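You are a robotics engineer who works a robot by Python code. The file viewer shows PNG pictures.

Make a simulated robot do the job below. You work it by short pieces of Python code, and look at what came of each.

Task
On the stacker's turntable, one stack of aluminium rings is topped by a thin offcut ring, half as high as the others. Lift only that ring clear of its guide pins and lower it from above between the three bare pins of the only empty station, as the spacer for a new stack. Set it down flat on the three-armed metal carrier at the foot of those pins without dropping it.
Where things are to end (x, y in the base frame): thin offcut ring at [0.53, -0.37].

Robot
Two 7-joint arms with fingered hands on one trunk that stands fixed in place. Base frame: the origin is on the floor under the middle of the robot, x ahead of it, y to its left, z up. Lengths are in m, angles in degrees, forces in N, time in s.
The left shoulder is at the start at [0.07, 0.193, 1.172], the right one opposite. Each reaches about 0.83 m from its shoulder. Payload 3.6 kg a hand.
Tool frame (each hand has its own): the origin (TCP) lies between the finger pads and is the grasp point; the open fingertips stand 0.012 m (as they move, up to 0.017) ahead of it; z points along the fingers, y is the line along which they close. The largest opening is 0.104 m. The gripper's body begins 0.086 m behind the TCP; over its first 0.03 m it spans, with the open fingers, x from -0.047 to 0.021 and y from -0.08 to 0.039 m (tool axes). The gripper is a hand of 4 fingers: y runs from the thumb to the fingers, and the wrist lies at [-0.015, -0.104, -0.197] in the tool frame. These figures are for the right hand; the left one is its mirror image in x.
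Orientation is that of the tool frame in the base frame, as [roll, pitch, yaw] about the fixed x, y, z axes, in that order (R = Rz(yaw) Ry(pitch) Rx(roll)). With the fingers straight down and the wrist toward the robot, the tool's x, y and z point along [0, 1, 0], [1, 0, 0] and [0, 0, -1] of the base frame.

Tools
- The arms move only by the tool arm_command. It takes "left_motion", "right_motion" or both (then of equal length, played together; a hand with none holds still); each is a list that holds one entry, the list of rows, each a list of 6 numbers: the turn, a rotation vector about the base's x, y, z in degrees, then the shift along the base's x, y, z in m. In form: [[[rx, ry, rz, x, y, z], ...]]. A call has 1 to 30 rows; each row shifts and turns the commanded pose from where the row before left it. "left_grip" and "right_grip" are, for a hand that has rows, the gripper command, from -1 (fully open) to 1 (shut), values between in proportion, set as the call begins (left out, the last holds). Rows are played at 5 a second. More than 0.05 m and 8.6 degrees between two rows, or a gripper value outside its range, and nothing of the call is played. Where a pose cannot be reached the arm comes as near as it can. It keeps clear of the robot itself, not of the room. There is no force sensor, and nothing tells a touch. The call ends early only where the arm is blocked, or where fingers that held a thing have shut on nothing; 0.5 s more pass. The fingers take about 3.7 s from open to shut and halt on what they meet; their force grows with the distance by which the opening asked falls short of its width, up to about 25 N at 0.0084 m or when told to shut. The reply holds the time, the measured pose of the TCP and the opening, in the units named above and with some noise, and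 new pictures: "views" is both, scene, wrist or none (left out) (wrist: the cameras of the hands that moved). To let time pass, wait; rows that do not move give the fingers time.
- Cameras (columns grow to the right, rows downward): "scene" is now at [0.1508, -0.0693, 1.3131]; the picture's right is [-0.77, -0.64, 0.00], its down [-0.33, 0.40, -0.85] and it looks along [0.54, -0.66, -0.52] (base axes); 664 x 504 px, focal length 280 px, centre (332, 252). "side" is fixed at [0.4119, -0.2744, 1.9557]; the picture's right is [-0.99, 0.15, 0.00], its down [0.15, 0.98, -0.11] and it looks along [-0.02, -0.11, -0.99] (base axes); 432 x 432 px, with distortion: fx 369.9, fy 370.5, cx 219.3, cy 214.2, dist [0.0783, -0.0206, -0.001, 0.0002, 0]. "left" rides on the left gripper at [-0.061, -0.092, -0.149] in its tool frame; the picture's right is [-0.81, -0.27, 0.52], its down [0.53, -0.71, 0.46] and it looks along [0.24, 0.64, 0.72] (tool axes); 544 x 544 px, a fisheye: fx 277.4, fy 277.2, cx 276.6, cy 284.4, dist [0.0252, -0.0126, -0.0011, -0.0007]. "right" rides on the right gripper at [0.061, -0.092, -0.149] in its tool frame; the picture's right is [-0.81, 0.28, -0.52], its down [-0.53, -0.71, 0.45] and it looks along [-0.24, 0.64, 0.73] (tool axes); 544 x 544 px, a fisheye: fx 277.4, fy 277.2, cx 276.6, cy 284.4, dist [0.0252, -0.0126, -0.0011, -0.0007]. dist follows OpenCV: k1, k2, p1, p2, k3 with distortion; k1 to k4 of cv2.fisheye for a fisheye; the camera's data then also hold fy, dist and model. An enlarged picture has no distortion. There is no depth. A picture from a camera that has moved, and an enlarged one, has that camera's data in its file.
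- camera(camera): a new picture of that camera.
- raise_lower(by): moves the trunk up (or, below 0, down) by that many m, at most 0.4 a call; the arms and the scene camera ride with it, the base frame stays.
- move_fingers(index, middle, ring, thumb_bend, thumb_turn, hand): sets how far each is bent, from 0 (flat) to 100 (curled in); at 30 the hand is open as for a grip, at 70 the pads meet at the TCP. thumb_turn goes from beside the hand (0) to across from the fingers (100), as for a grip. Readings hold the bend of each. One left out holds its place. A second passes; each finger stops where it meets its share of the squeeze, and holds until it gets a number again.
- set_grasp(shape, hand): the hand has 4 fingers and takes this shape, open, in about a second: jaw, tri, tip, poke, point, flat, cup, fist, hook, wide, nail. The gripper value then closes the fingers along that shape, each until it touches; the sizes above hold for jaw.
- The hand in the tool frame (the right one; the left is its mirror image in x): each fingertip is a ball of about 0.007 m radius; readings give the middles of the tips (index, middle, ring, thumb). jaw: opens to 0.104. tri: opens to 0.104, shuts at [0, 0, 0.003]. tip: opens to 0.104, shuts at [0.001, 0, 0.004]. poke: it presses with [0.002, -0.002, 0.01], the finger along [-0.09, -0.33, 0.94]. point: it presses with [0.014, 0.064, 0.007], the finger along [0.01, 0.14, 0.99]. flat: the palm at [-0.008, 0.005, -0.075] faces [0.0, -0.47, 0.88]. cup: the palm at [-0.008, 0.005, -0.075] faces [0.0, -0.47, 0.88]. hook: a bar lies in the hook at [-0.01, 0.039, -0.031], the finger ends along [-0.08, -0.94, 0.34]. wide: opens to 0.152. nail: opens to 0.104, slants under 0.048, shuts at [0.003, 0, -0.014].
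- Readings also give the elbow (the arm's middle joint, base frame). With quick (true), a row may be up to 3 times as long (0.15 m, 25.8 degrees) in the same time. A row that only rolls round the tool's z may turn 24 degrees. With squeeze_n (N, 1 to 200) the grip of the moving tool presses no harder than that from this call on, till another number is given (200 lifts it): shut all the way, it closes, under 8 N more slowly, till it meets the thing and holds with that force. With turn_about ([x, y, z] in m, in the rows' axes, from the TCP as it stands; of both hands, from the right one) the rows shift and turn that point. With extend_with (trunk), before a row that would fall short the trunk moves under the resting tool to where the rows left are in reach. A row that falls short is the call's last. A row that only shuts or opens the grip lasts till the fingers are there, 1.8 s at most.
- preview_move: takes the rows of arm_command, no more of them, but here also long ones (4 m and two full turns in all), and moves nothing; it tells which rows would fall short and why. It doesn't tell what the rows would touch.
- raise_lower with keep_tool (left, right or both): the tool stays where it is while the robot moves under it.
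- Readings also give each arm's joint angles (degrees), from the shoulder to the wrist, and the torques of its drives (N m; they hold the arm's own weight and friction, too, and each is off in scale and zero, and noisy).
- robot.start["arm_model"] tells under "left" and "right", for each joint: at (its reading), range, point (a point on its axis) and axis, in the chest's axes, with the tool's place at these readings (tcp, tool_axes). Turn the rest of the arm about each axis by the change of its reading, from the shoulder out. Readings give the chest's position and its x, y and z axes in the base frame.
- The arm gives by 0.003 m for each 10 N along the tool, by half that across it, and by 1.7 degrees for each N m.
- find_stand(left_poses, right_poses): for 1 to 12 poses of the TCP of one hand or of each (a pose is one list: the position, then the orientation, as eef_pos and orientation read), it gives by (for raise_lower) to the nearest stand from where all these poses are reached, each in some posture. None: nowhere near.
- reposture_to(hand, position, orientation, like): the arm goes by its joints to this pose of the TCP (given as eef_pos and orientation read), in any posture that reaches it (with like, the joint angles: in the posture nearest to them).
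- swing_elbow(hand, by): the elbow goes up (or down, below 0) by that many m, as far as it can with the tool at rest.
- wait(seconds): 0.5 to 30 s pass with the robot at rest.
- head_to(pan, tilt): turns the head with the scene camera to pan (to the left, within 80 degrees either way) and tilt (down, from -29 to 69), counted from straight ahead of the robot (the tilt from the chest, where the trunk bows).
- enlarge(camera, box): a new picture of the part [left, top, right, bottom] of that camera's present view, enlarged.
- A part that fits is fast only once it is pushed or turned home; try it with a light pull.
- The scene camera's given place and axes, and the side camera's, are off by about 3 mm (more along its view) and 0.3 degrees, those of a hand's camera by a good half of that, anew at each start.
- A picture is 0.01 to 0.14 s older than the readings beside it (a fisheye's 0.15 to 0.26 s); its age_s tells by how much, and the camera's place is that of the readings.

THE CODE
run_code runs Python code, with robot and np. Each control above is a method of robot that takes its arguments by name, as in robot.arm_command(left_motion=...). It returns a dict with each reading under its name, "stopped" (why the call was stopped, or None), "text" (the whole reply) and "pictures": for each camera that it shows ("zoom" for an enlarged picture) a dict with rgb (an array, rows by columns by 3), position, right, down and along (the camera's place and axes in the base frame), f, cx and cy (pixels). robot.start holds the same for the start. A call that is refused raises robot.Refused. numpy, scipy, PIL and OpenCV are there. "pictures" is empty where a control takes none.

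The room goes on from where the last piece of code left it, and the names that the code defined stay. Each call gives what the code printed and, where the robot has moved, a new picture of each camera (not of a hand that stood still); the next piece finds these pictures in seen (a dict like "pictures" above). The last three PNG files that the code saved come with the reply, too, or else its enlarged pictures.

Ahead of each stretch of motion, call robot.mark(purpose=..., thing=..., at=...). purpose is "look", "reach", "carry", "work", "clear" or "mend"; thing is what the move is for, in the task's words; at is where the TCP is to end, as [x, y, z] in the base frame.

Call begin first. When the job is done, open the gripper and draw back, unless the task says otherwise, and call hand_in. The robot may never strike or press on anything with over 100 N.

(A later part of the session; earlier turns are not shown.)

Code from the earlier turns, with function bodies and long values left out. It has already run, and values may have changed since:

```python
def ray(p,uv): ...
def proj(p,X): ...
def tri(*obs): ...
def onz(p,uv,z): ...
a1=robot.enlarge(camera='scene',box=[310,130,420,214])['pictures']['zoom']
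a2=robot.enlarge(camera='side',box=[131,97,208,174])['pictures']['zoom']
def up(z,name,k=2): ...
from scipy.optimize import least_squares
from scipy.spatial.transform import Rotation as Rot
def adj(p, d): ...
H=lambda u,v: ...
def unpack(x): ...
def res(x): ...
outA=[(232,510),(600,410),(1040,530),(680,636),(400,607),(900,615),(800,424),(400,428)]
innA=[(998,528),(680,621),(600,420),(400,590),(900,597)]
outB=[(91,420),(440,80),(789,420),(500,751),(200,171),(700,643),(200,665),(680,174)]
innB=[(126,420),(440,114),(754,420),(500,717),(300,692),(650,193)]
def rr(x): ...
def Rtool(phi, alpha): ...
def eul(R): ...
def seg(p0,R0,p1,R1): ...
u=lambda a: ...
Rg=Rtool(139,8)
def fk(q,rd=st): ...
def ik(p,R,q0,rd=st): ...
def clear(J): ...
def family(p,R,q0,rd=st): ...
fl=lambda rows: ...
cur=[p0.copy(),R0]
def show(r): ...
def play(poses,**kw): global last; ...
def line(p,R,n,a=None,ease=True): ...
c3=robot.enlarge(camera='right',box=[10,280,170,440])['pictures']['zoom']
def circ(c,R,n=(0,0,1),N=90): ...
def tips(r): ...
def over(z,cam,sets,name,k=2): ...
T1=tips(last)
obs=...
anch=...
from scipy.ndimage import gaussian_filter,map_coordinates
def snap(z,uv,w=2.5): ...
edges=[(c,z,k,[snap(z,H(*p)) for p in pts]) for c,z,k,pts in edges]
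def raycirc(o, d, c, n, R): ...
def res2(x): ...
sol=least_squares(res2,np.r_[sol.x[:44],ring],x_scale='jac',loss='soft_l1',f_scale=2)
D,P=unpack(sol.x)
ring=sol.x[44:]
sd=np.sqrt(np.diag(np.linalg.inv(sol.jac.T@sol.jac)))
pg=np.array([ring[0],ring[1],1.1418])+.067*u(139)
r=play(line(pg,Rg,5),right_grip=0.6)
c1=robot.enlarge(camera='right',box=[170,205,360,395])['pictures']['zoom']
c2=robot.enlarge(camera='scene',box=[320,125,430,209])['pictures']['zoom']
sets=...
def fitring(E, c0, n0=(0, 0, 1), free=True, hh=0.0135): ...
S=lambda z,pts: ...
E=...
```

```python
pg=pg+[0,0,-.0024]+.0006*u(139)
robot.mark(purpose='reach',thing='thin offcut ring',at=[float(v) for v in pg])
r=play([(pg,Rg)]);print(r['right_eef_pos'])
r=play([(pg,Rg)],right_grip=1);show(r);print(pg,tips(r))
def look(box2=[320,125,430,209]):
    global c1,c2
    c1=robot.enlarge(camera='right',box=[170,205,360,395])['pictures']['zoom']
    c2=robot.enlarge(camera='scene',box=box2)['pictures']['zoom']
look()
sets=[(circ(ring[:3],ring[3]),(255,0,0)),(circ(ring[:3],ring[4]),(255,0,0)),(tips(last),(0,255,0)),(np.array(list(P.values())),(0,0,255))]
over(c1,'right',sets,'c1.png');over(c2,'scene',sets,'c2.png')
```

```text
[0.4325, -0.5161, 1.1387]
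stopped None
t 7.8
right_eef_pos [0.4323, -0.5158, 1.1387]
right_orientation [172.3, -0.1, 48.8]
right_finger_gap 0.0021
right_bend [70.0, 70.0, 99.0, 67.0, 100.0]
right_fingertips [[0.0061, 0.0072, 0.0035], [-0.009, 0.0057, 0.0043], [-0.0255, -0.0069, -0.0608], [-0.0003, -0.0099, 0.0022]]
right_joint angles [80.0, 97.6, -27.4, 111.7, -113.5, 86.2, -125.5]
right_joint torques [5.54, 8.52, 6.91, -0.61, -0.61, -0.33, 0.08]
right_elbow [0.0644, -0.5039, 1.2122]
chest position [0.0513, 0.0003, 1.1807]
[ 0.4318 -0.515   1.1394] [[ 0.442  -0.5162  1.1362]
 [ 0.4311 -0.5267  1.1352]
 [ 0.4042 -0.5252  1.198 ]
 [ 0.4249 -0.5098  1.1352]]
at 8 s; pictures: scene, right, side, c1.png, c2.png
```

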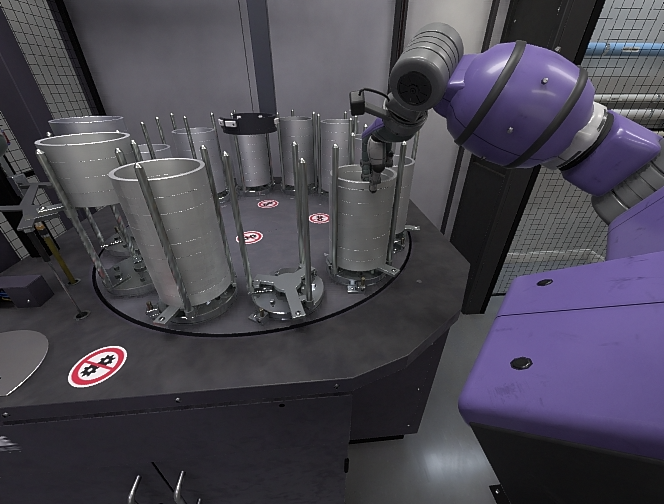

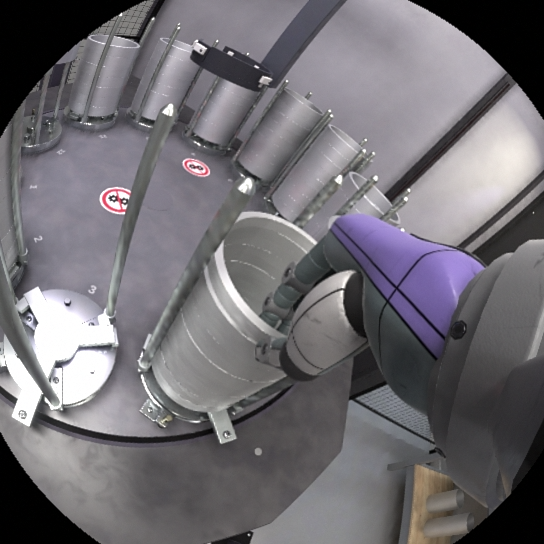

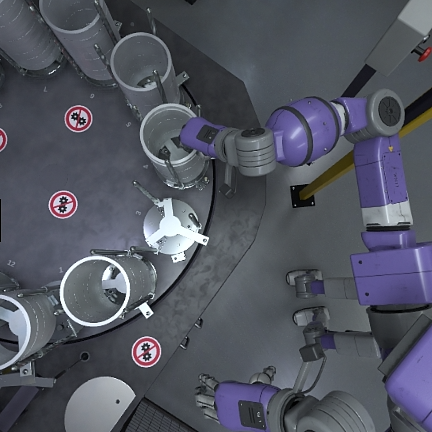

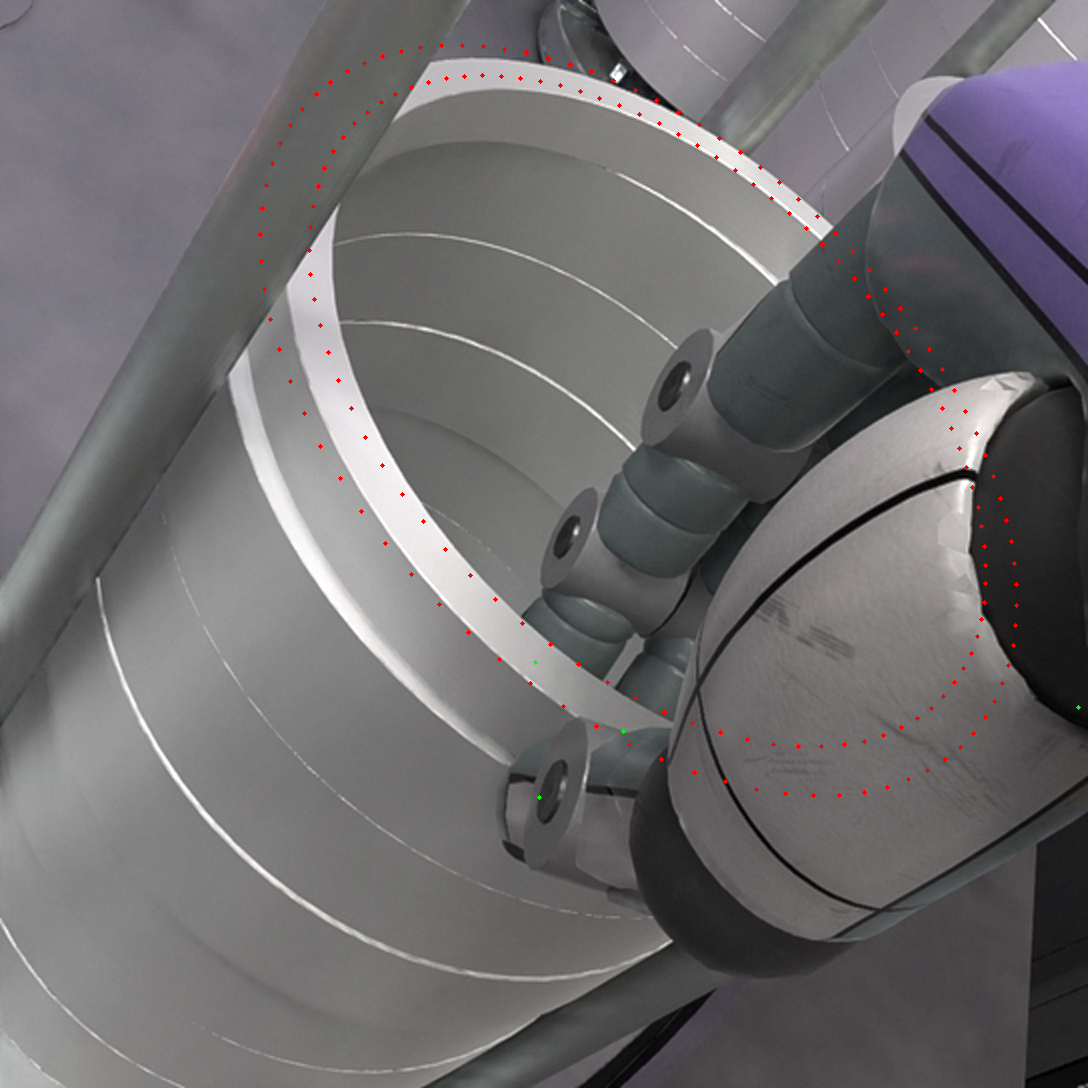

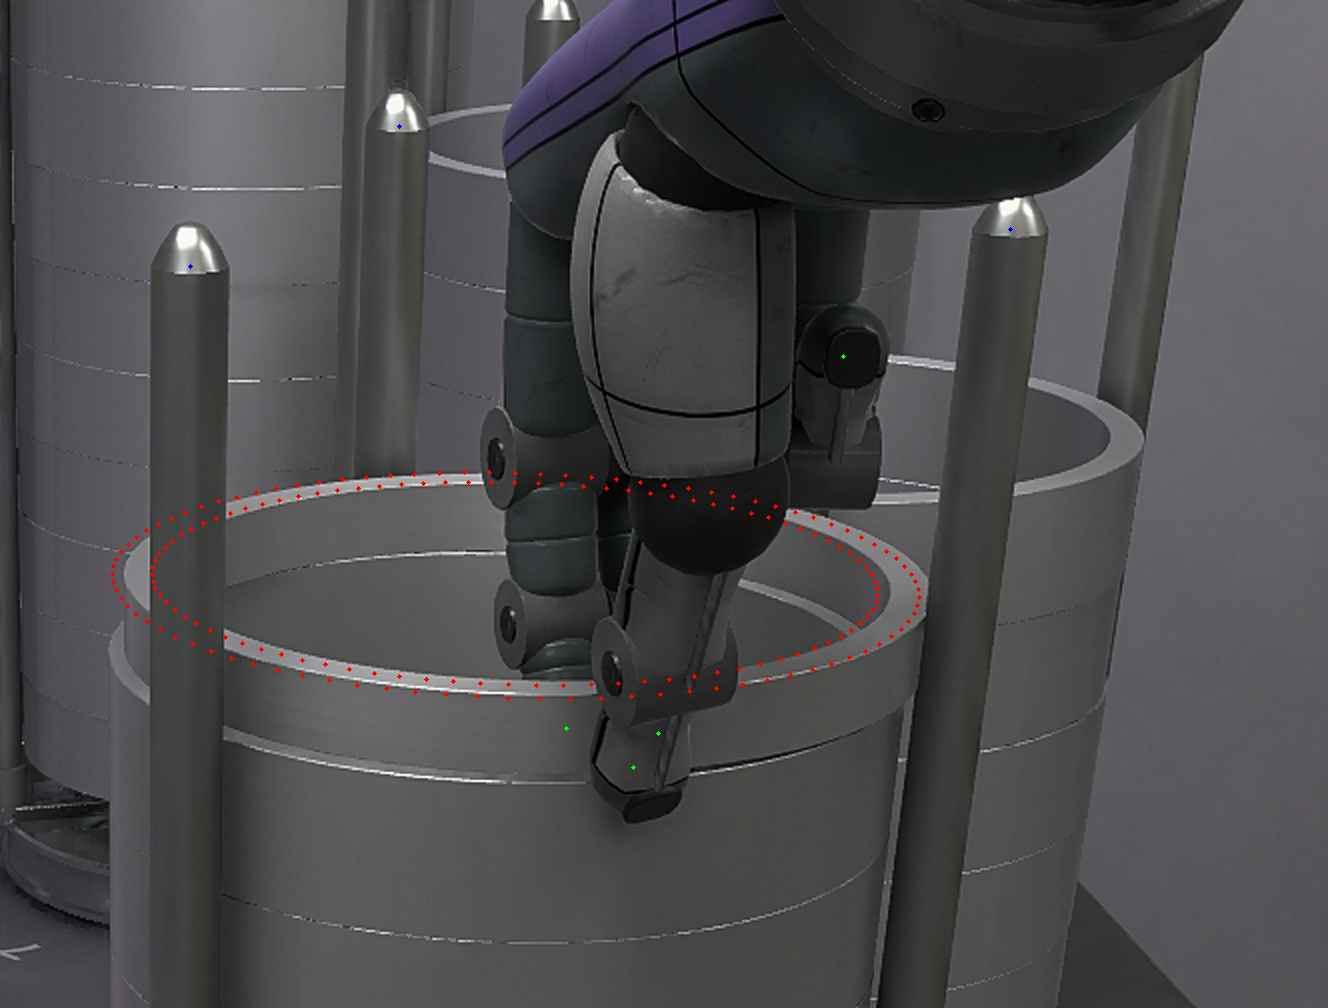

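```python
E=[('right',c1,0,S(c1,[(490,58),(600,80),(700,122),(800,197),(292,320),(330,430),(400,540),(490,642),(560,698)])),('right',c1,1,S(c1,[(500,89),(600,106),(700,146),(333,260),(355,375),(420,500),(500,596),(640,703)]))]
E2=[('scene',c2,0,S(c2,[(125,570),(300,492),(440,475),(850,530),(927,595),(850,657),(500,693),(300,667)])),('scene',c2,1,S(c2,[(440,484),(300,502),(887,595),(800,652),(480,678),(300,651)]))]
for EE in (E,E2,E+E2):
    c,n,e=fitring(EE,ring[:3]);print(c,n,e)
    T=tips(last)-c;print('depth',T@n,'radius',np.linalg.norm(T-np.outer(T@n,n),axis=1),'centre in tool',Rg.inv().apply(c-last['right_eef_pos']))
Ec=np.r_[sol.x[24:26],0];Sc=np.r_[sol.x[27:29],0];print(Ec,Sc)
```

```text
[ 0.4796 -0.5616  1.1451] [0.0016 0.0011 1.    ] [ 0.2  0.2  0.3  0.3 -0.6  0.3  0.5  0.6 -0.6  0.3 -0.8 -1.   0.   0.1 -0.4 -0.2 -0.   0.   0. ]
depth [-0.0089 -0.0099  0.0528 -0.0099] radius [0.0589 0.0598 0.0838 0.0753] centre in tool [-0.0035  0.066   0.0028]
[ 0.4813 -0.5608  1.1446] [ 0.0042 -0.0035  1.    ] [ 0.2  0.4  0.6  0.6 -2.7  0.9  0.6  0.5 -0.8 -1.1  0.8 -0.2 -1.2 -1.   0.  -0. ]
depth [-0.0087 -0.0097  0.053  -0.0098] radius [0.0593 0.0606 0.0852 0.0759] centre in tool [-0.0018  0.0666  0.0034]
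[ 0.4809 -0.5615  1.1444] [ 0.0035 -0.0024  1.    ] [-1.7 -0.   1.3  2.5 -2.8 -0.6  0.7  1.9  1.4 -2.1 -1.4 -0.1 -3.3 -1.5 -0.6  0.7  2.4  3.8  0.8  0.5 -0.6 -5.8 -0.5  0.3  0.8 -0.9 -0.6 -2.4 -1.4
 -1.4 -0.5  0.  -0. ]
depth [-0.0085 -0.0095  0.0532 -0.0096] radius [0.0597 0.0608 0.0851 0.0762] centre in tool [-0.0026  0.0668  0.0036]
[ 0.5354 -0.3748  0.    ] [ 0.4817 -0.5573  0.    ]
at 8 s; pictures: none, as the robot has not moved
```

```python
pl=pg+[.0006,.003,.022]
robot.mark(purpose='carry',thing='thin offcut ring',at=[float(pl[0]),float(pl[1]),1.24])
r=play([(pg+[.0003,.0015,.003],Rg),(pg+[.0006,.003,.009],Rg),(pg+[.0006,.003,.017],Rg),(pl,Rg)]);show(r);print(pl)
look()
cg=c+[.0006,.003,.022]
sets=[(circ(cg,ring[3]),(255,0,0)),(circ(cg,ring[4]),(255,0,0)),(tips(last),(0,255,0)),(np.array(list(P.values())),(0,0,255))]
over(c1,'right',sets,'c1.png');over(c2,'scene',sets,'c2.png')
```

```text
stopped None
t 9.0
right_eef_pos [0.4317, -0.5135, 1.162]
right_orientation [172.4, -0.2, 48.8]
right_finger_gap 0.001
right_bend [70.0, 70.0, 100.0, 67.0, 100.0]
right_fingertips [[0.0114, 0.0065, 0.0037], [-0.009, 0.0057, 0.0043], [-0.0248, -0.005, -0.0653], [-0.0003, -0.0099, 0.0022]]
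right_joint angles [81.1, 92.4, -21.3, 109.8, -115.3, 94.1, -128.8]
right_joint torques [6.64, 7.65, 7.53, -0.14, -0.51, -0.73, 0.05]
right_elbow [0.0843, -0.506, 1.1956]
chest position [0.0514, 0.0, 1.1807]
[ 0.4324 -0.512   1.1614]
at 9 s; pictures: scene, right, side, c1.png, c2.png
```

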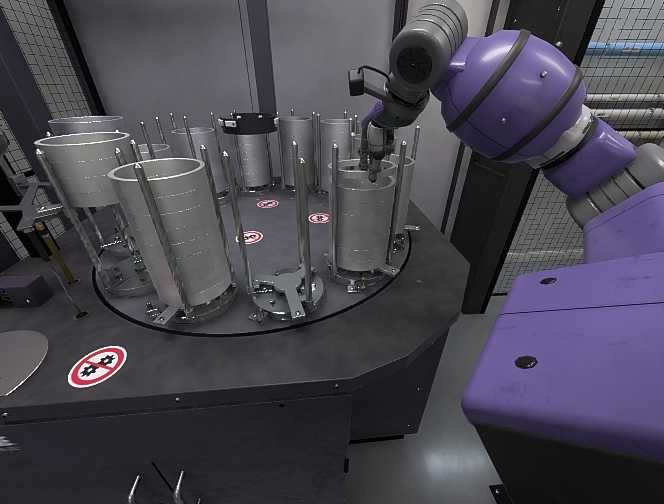

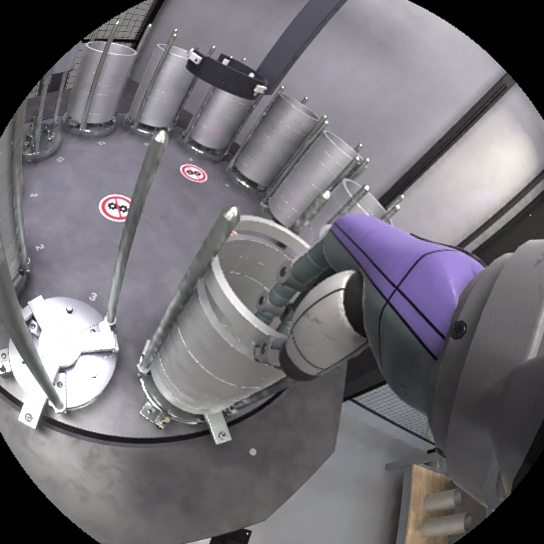

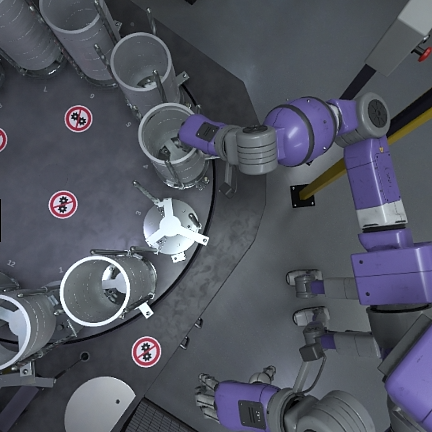

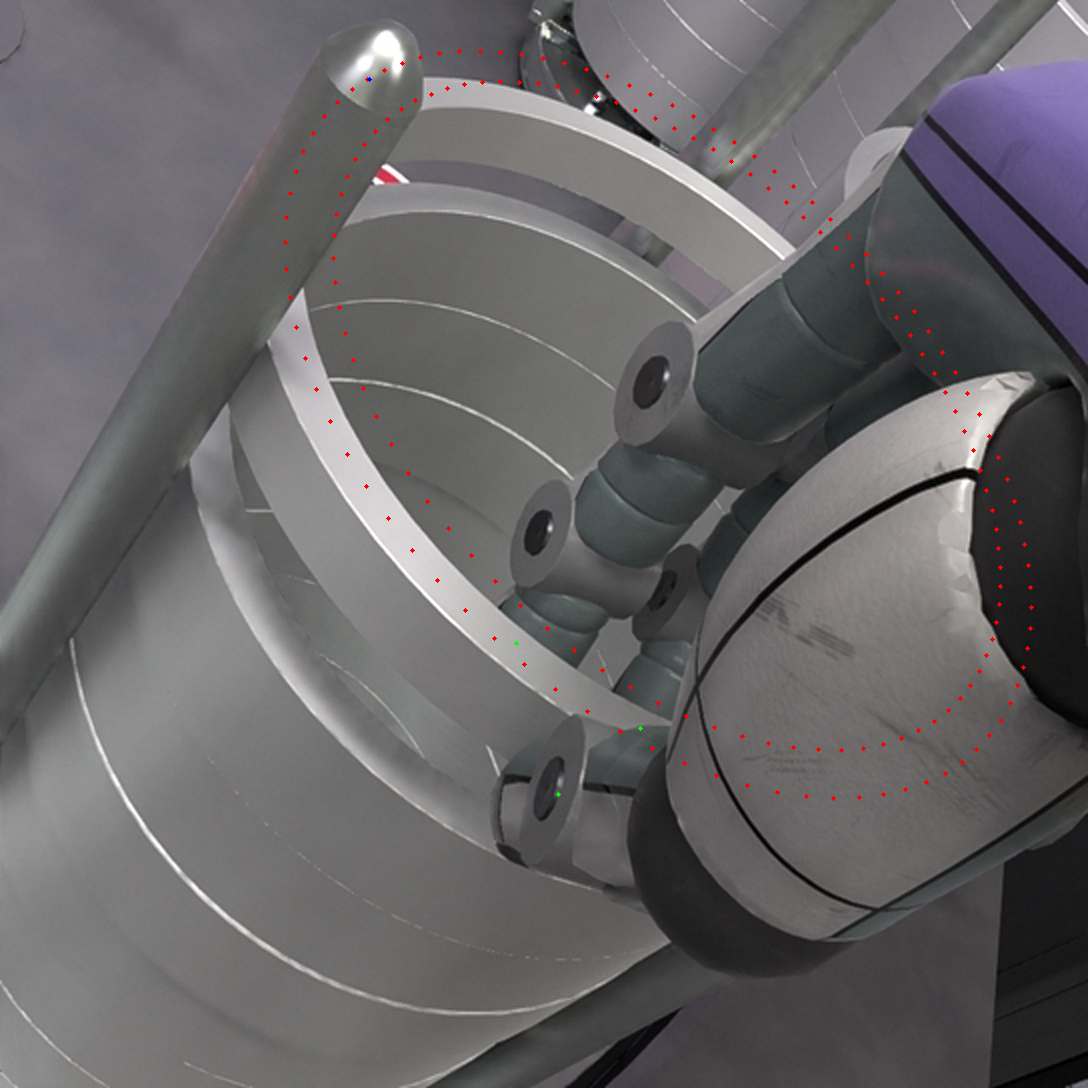

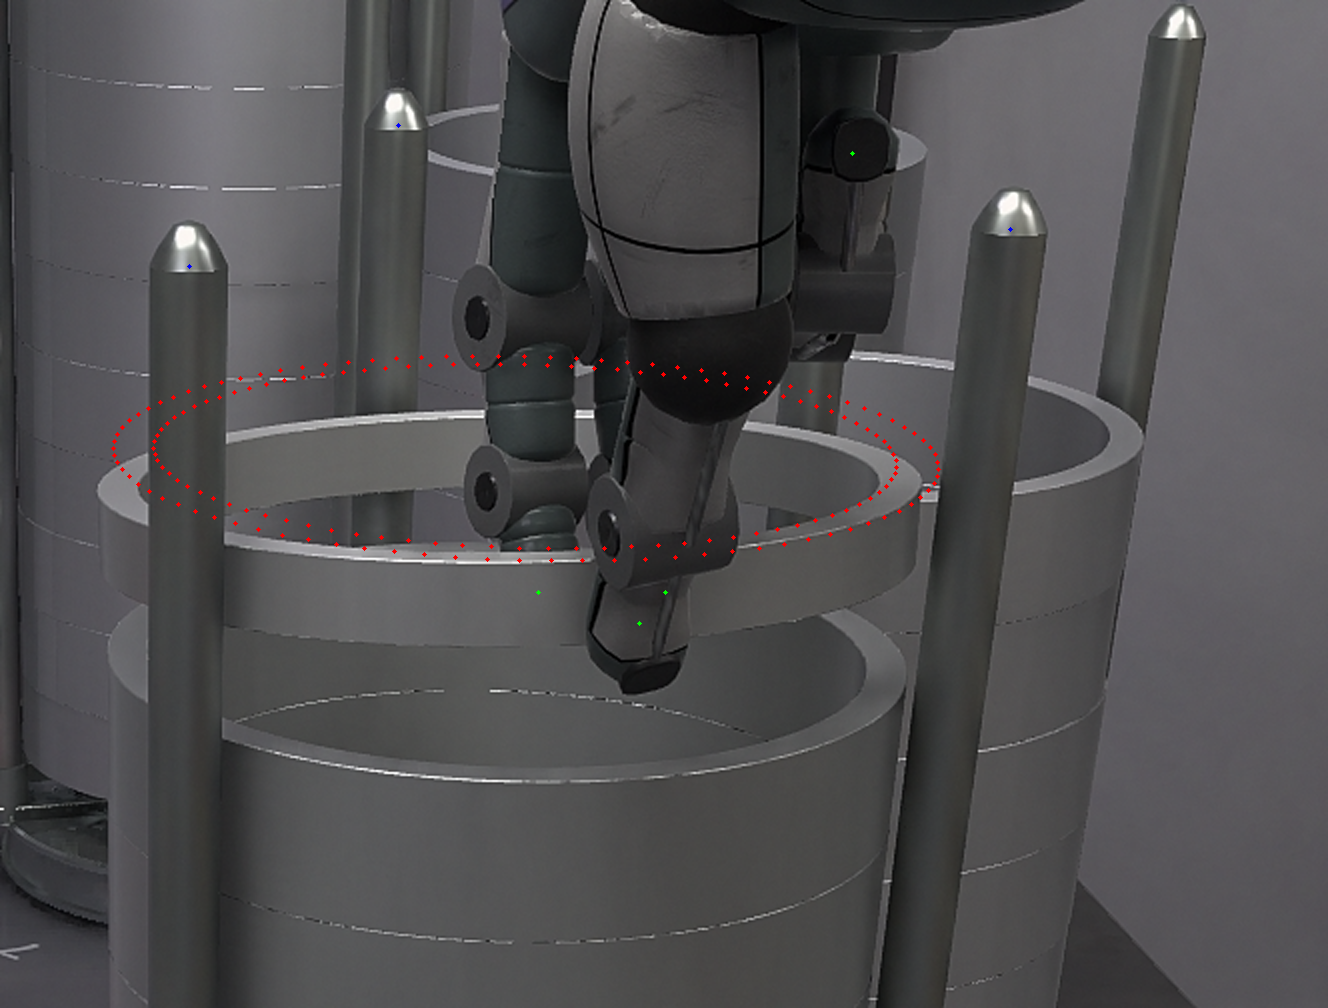

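```python
E=[('right',c1,0,S(c1,[(460,77),(580,105),(680,160),(760,217),(280,375),(330,478),(400,565),(480,642),(550,695)])),('right',c1,1,S(c1,[(460,108),(580,130),(680,178),(310,320),(345,425),(410,518),(480,588),(600,680)]))]
E2=[('scene',c2,0,S(c2,[(98,490),(300,421),(440,410),(800,430),(921,480),(800,538),(480,564),(300,553)])),('scene',c2,1,S(c2,[(440,417),(300,429),(879,480),(800,524),(460,551),(300,540)]))]
for EE in (E,E2,E+E2):
    c,n,e=fitring(EE,cg);print(c,n,np.degrees(np.arccos(n[2])),abs(e).max())
    Rm=Rot.from_euler('xyz',last['right_orientation'],degrees=True)
    T=tips(last)-c;print('depth',T@n,'radius',np.linalg.norm(T-np.outer(T@n,n),axis=1),'centre in tool',Rm.inv().apply(c-last['right_eef_pos']),Rm.inv().apply(n))
old=c1
look()
sets=[(circ(c,ring[3],n),(255,0,0)),(circ(c,ring[4],n),(255,0,0)),(tips(last),(0,255,0)),(np.array(list(P.values())),(0,0,255))]
over(c1,'right',sets,'c1.png');over(c2,'scene',sets,'c2.png');print(old['position'],c1['position'])
```

```text
[ 0.4813 -0.5547  1.1627] [ 0.0558 -0.0386  0.9977] 3.8922057942931376 1.5
depth [-0.0073 -0.0082  0.0577 -0.0092] radius [0.058  0.0587 0.0865 0.0735] centre in tool [0.0016 0.064  0.0078] [ 0.0112  0.1988 -0.98  ]
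[ 0.4829 -0.5558  1.1615] [ 0.0664 -0.0369  0.9971] 4.359082233062818 1.2
depth [-0.0066 -0.0077  0.0579 -0.0087] radius [0.0599 0.0607 0.089  0.0755] centre in tool [0.0018 0.0657 0.0092] [ 0.0195  0.2055 -0.9785]
[ 0.4824 -0.5551  1.1619] [ 0.0602 -0.0371  0.9975] 4.054492669669809 3.5
depth [-0.0066 -0.0077  0.0581 -0.0086] radius [0.059  0.06   0.0879 0.0747] centre in tool [0.0021 0.0649 0.0088] [ 0.0153  0.201  -0.9795]
[ 0.3888 -0.3941  1.2981] [ 0.3888 -0.3941  1.2981]
at 9 s; pictures: c1.png, c2.png
```

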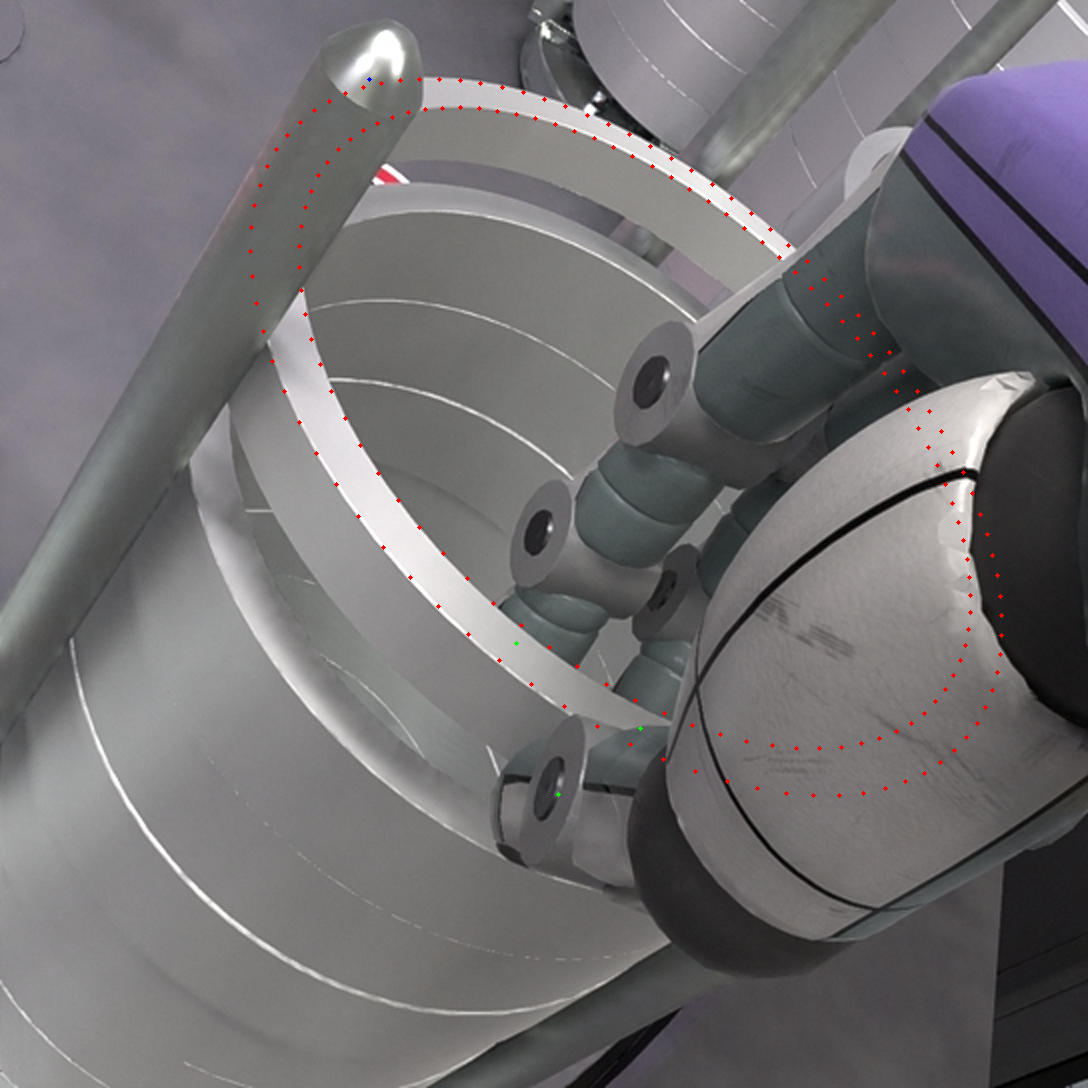

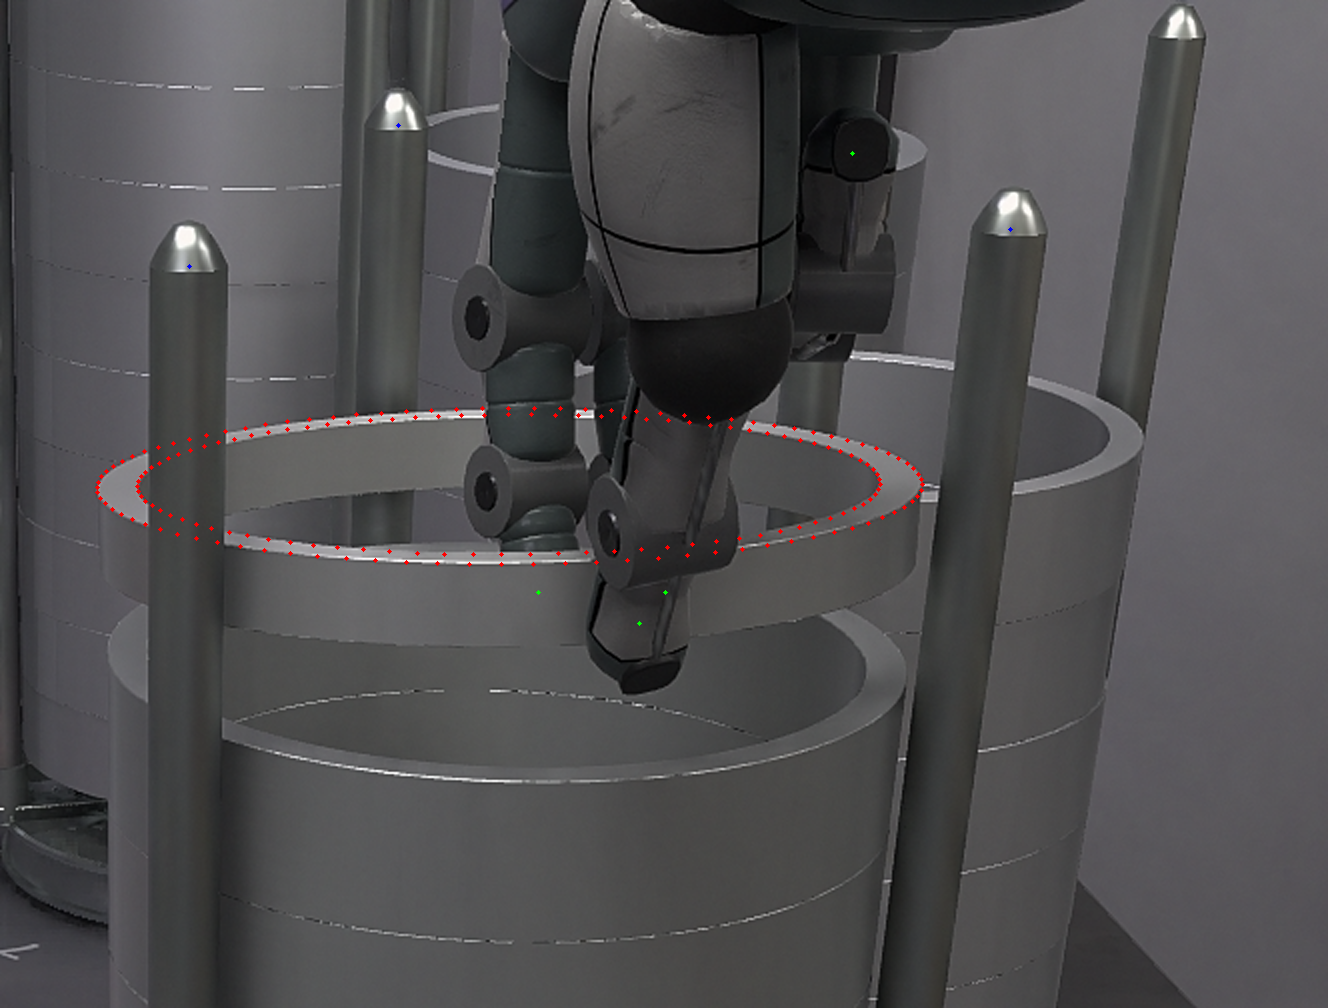

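```python
def aim(c,n):
    # ring (top centre c, normal n) as measured at the present commanded pose
    global mt,Rlev
    mt=cur[1].inv().apply(c-n*.00675-cur[0])
    ax=np.cross(n,[0,0,1.]);Rlev=Rot.from_rotvec(ax)*cur[1]
def pose(m,R):return (np.array(m)-R.apply(mt),R)
def slerp(Ra,Rb,s):return Rot.from_rotvec((Rb*Ra.inv()).as_rotvec()*s)*Ra
aim(c,n);m0=c-n*.00675;Ra=cur[1];print(eul(Rlev),m0)
ps=[]
for t in np.linspace(0,1,11)[1:]:
    s=t*t*(3-2*t);k=min(1,t*5)
    ps.append(pose(np.r_[m0[:2]*(1-k)+(Sc[:2]+[0,.0003])*k,m0[2]+(1.238-m0[2])*s],slerp(Ra,Rlev,s)))
robot.mark(purpose='carry',thing='thin offcut ring',at=[float(v) for v in ps[-1][0]])
r=play(ps);show(r);print(cur[0],eul(cur[1]))
look([320,105,430,189])
cg=np.r_[Sc[:2],1.2448]
sets=[(circ(cg,ring[3]),(255,0,0)),(circ(cg,ring[4]),(255,0,0)),(tips(last),(0,255,0)),(np.array(list(P.values())),(0,0,255))]
over(c1,'right',sets,'c1.png');over(c2,'scene',sets,'c2.png')
```

```text
[168.0031  -0.6609  49.0231] [ 0.482  -0.5549  1.1551]
stopped None
t 11.5
right_eef_pos [0.4322, -0.514, 1.2401]
right_orientation [168.1, -0.8, 49.1]
right_finger_gap 0.0028
right_bend [70.0, 70.0, 100.0, 67.0, 100.0]
right_fingertips [[0.0057, 0.008, 0.0044], [-0.0088, 0.0051, 0.003], [-0.0252, -0.004, -0.0657], [-0.0003, -0.0099, 0.0022]]
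right_joint angles [104.0, 78.0, -23.2, 103.7, -126.7, 111.5, -140.5]
right_joint torques [8.25, 2.93, 5.54, 0.29, -0.61, -0.68, 0.02]
right_elbow [0.1518, -0.4973, 1.1786]
chest position [0.0515, 0.0001, 1.1802]
[ 0.4319 -0.514   1.2397] [168.0031  -0.6609  49.0231]
at 11 s; pictures: scene, right, side, c1.png, c2.png
```

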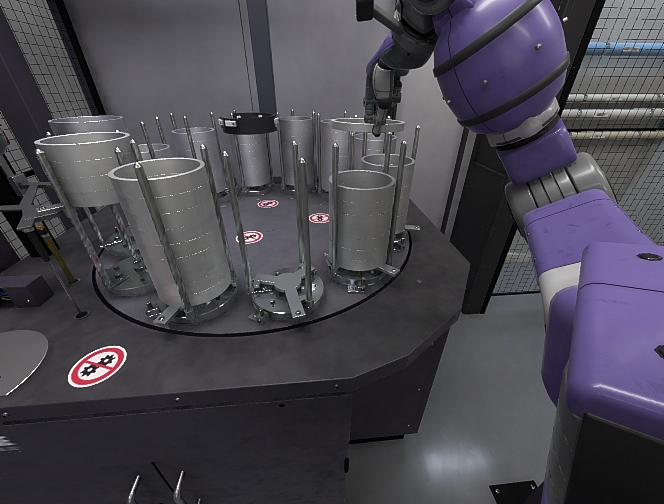

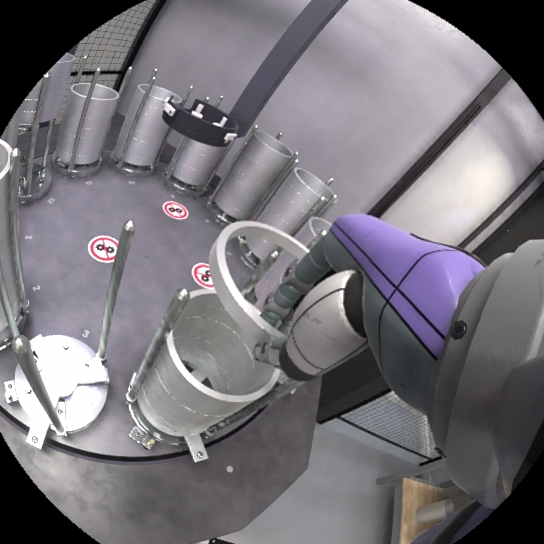

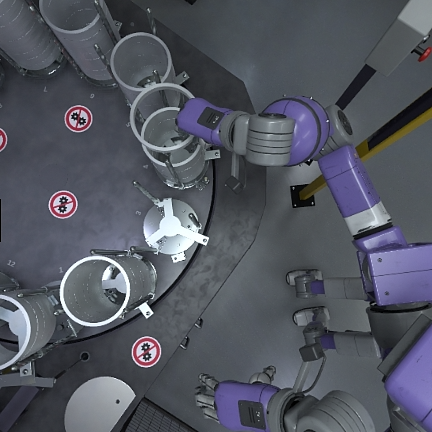

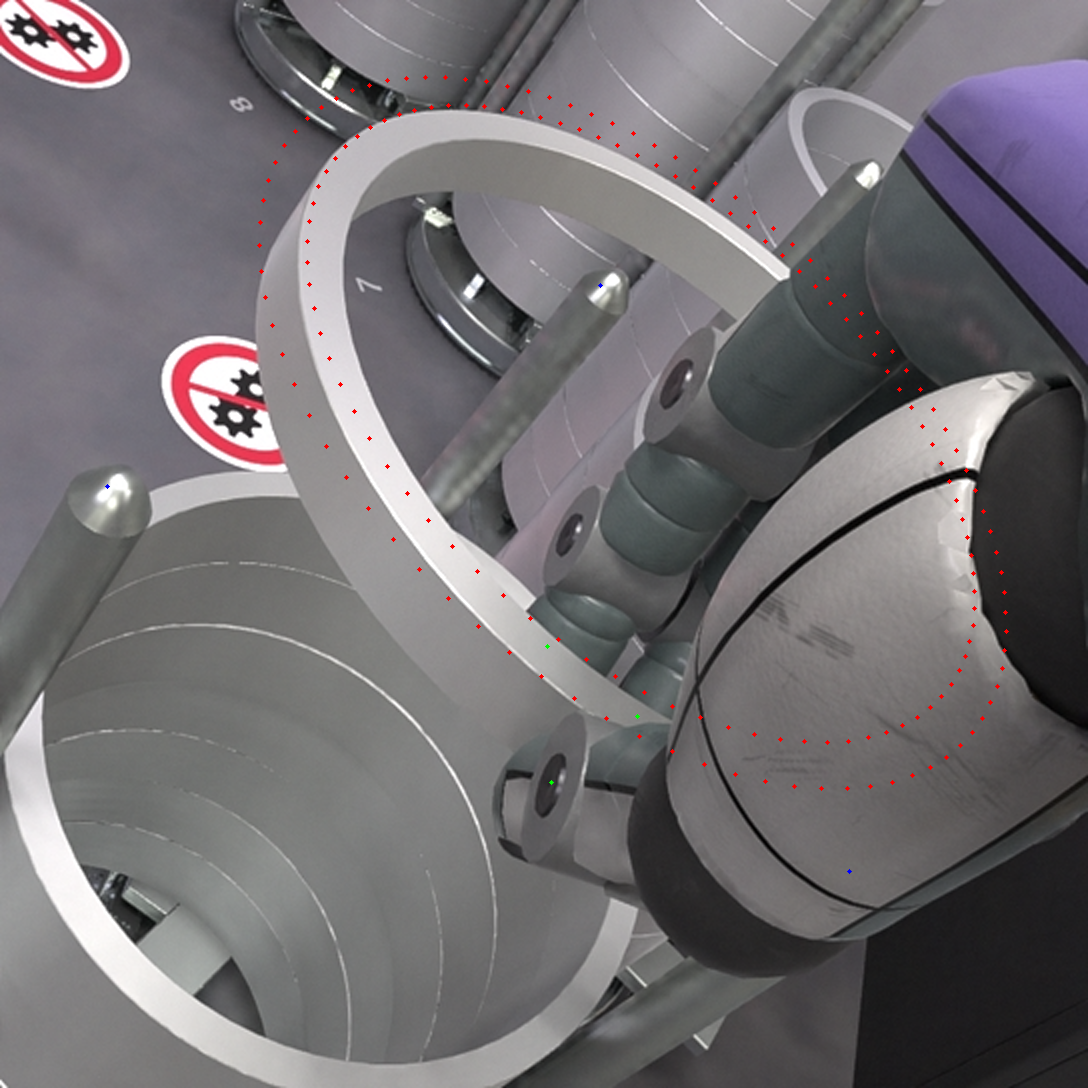

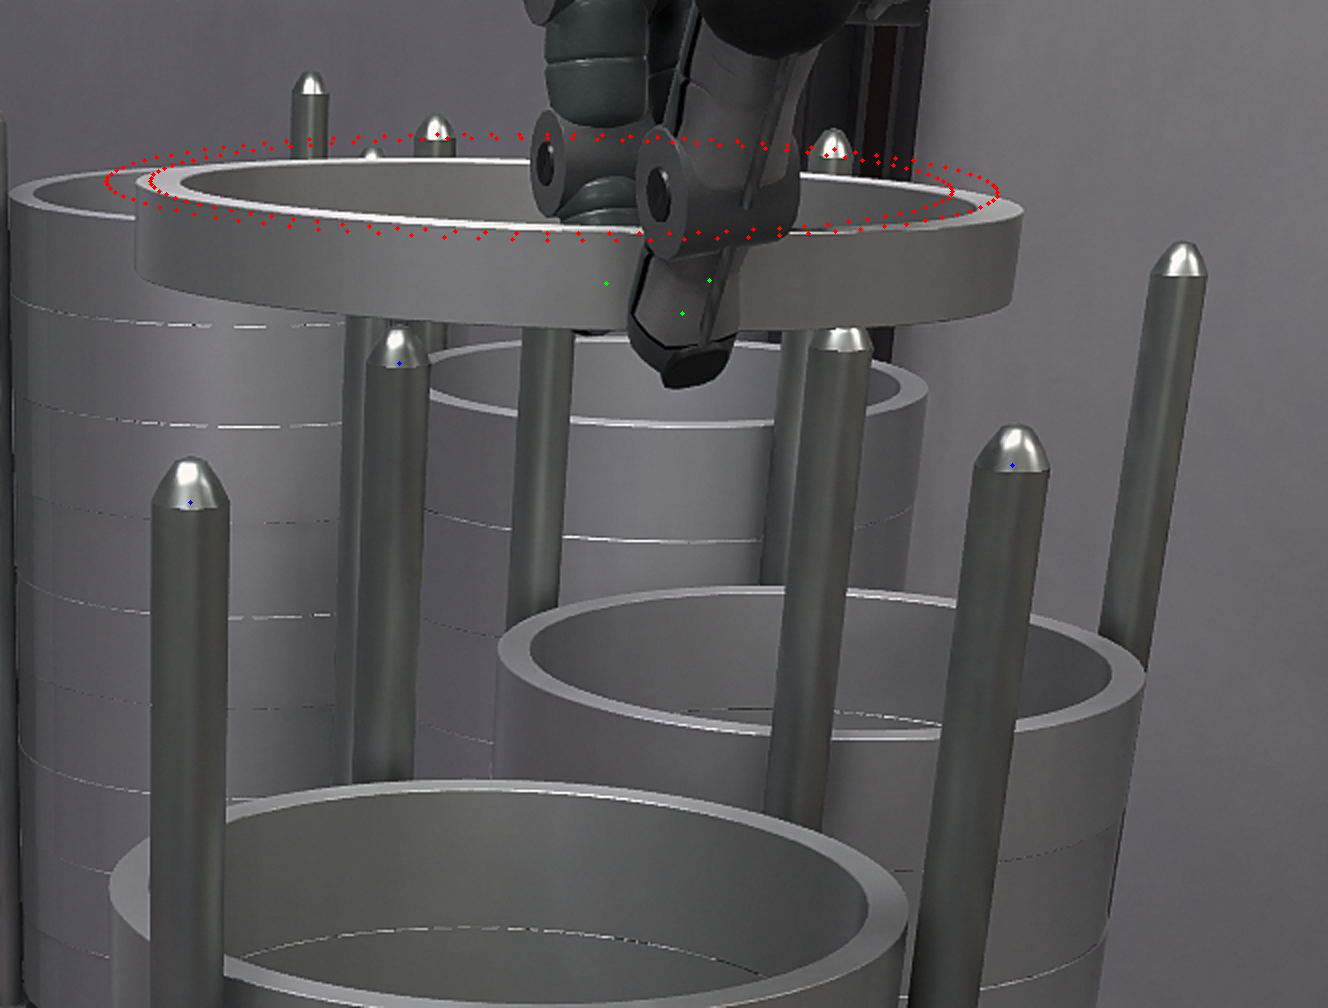

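```python
E=[('right',c1,0,S(c1,[(460,111),(580,135),(680,182),(760,241),(350,143),(300,260),(320,385),(380,510),(470,620)])),('right',c1,1,S(c1,[(470,139),(580,158),(680,200),(380,173),(344,270),(365,375),(420,490)]))]
E2=[('scene',c2,0,S(c2,[(136,185),(440,157),(860,178),(1023,213),(850,231),(480,222),(300,209)])),('scene',c2,1,S(c2,[(440,163),(181,186),(976,211),(850,222),(480,214),(300,202)]))]
def rep(EE,cg):
    c,n,e=fitring(EE,cg);print(c,n,np.degrees(np.arccos(n[2])).round(1),abs(e).max())
    Rm=Rot.from_euler('xyz',last['right_orientation'],degrees=True)
    T=tips(last)-c;print('  depth',T@n,'radius',np.linalg.norm(T-np.outer(T@n,n),axis=1),'centre in tool',Rm.inv().apply(c-last['right_eef_pos']),Rm.inv().apply(n))
    return c,n
for EE in (E,E2,E+E2):c,n=rep(EE,cg)
aim(c,n);print(eul(Rlev),mt)
Re=Rot.from_euler('z',-27,degrees=True)*cur[1]
pt=pose(np.r_[Ec[:2],1.24],Re);pb=pose(np.r_[Ec[:2],.95],Re)
print(robot.preview_move(right_motion=fl([seg(*cur,*pt),seg(*pt,*pb)]))['text'])
for f in family(pt[0],Re,[150,45,-128,105,-110,100,-55]):print(f)
for f in family(pb[0],Re,[150,45,-128,105,-110,100,-55]):print(f)
look([320,105,430,189])
sets=[(circ(c,ring[3],n),(255,0,0)),(circ(c,ring[4],n),(255,0,0)),(tips(last),(0,255,0)),(np.array(list(P.values())),(0,0,255))]
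over(c1,'right',sets,'c1.png')
```

```text
[ 0.4735 -0.5587  1.2451] [ 0.0106 -0.043   0.999 ] 2.5 2.4
  depth [-0.0097 -0.0089  0.0557 -0.0119] radius [0.0529 0.0547 0.082  0.0697] centre in tool [-0.0067  0.0603  0.0075] [-0.0116  0.2415 -0.9703]
[ 0.4767 -0.5578  1.2438] [ 0.011  -0.046   0.9989] 2.7 2.0
  depth [-0.0086 -0.0078  0.0569 -0.0107] radius [0.0541 0.0566 0.0845 0.0713] centre in tool [-0.004   0.0617  0.0092] [-0.0136  0.2437 -0.9698]
[ 0.4753 -0.5599  1.2439] [ 0.0128 -0.0414  0.9991] 2.5 5.9
  depth [-0.0086 -0.0078  0.0568 -0.0108] radius [0.055  0.0568 0.0842 0.0718] centre in tool [-0.0065  0.0621  0.0091] [-0.0089  0.242  -0.9702]
[165.8958   0.6483  49.0233] [-0.0061  0.0608  0.0154]
every row is in reach
right fingertips at the last pose, as now bent (base frame): [[0.526, -0.321, 0.95], [0.511, -0.324, 0.95], [0.487, -0.308, 1.016], [0.514, -0.306, 0.949]]
(-16, [186.0, 29.0, -145.0, 95.0, -84.0, 93.0, -78.0], [0.2, -0.33, 1.42], np.float64(0.255))
(-11, [181.0, 35.0, -135.0, 95.0, -91.0, 101.0, -77.0], [0.21, -0.35, 1.4], np.float64(0.245))
(-4, [174.0, 39.0, -125.0, 95.0, -97.0, 108.0, -78.0], [0.23, -0.37, 1.38], np.float64(0.231))
(1, [168.0, 42.0, -115.0, 95.0, -102.0, 114.0, -79.0], [0.24, -0.38, 1.36], np.float64(0.216))
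(-5, [161.0, 44.0, -105.0, 95.0, -108.0, 120.0, -80.0], [0.25, -0.39, 1.33], np.float64(0.2))
(-10, [154.0, 44.0, -95.0, 95.0, -114.0, 125.0, -83.0], [0.27, -0.39, 1.31], np.float64(0.183))
(-15, [147.0, 44.0, -85.0, 95.0, -120.0, 130.0, -86.0], [0.28, -0.39, 1.29], np.float64(0.165))
(-19, [140.0, 44.0, -75.0, 95.0, -128.0, 134.0, -90.0], [0.29, -0.39, 1.27], np.float64(0.147))
(-23, [133.0, 42.0, -65.0, 95.0, -137.0, 138.0, -96.0], [0.31, -0.38, 1.25], np.float64(0.129))
(-27, [127.0, 39.0, -55.0, 95.0, -148.0, 142.0, -103.0], [0.32, -0.37, 1.23], np.float64(0.111))
(-30, [120.0, 35.0, -45.0, 95.0, -163.0, 145.0, -114.0], [0.34, -0.35, 1.2], np.float64(0.097))
(-31, [115.0, 29.0, -35.0, 95.0, -180.0, 146.0, -127.0], [0.35, -0.33, 1.18], np.float64(0.092))
(2, [152.0, 37.0, -145.0, 113.0, -112.0, 86.0, -40.0], [0.3, -0.37, 1.3], np.float64(0.102))
(12, [145.0, 43.0, -135.0, 113.0, -117.0, 93.0, -43.0], [0.29, -0.39, 1.26], np.float64(0.095))
(16, [138.0, 47.0, -125.0, 113.0, -122.0, 99.0, -47.0], [0.29, -0.4, 1.23], np.float64(0.092))
(10, [131.0, 50.0, -115.0, 113.0, -126.0, 105.0, -50.0], [0.29, -0.41, 1.21], np.float64(0.091))
(6, [123.0, 52.0, -105.0, 113.0, -130.0, 109.0, -54.0], [0.28, -0.42, 1.18], np.float64(0.091))
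(2, [115.0, 53.0, -95.0, 113.0, -135.0, 113.0, -58.0], [0.28, -0.42, 1.16], np.float64(0.091))
(-1, [107.0, 53.0, -85.0, 113.0, -140.0, 116.0, -62.0], [0.28, -0.42, 1.13], np.float64(0.093))
(-5, [99.0, 52.0, -75.0, 113.0, -145.0, 120.0, -67.0], [0.28, -0.42, 1.11], np.float64(0.095))
(-8, [91.0, 50.0, -65.0, 113.0, -152.0, 123.0, -72.0], [0.27, -0.41, 1.08], np.float64(0.098))
(-10, [83.0, 47.0, -55.0, 113.0, -159.0, 125.0, -79.0], [0.27, -0.4, 1.05], np.float64(0.103))
(-12, [76.0, 43.0, -45.0, 113.0, -168.0, 127.0, -88.0], [0.26, -0.39, 1.02], np.float64(0.109))
(-16, [70.0, 37.0, -35.0, 113.0, -180.0, 128.0, -98.0], [0.26, -0.37, 0.99], np.float64(0.119))
at 11 s; pictures: scene, side, c1.png
```

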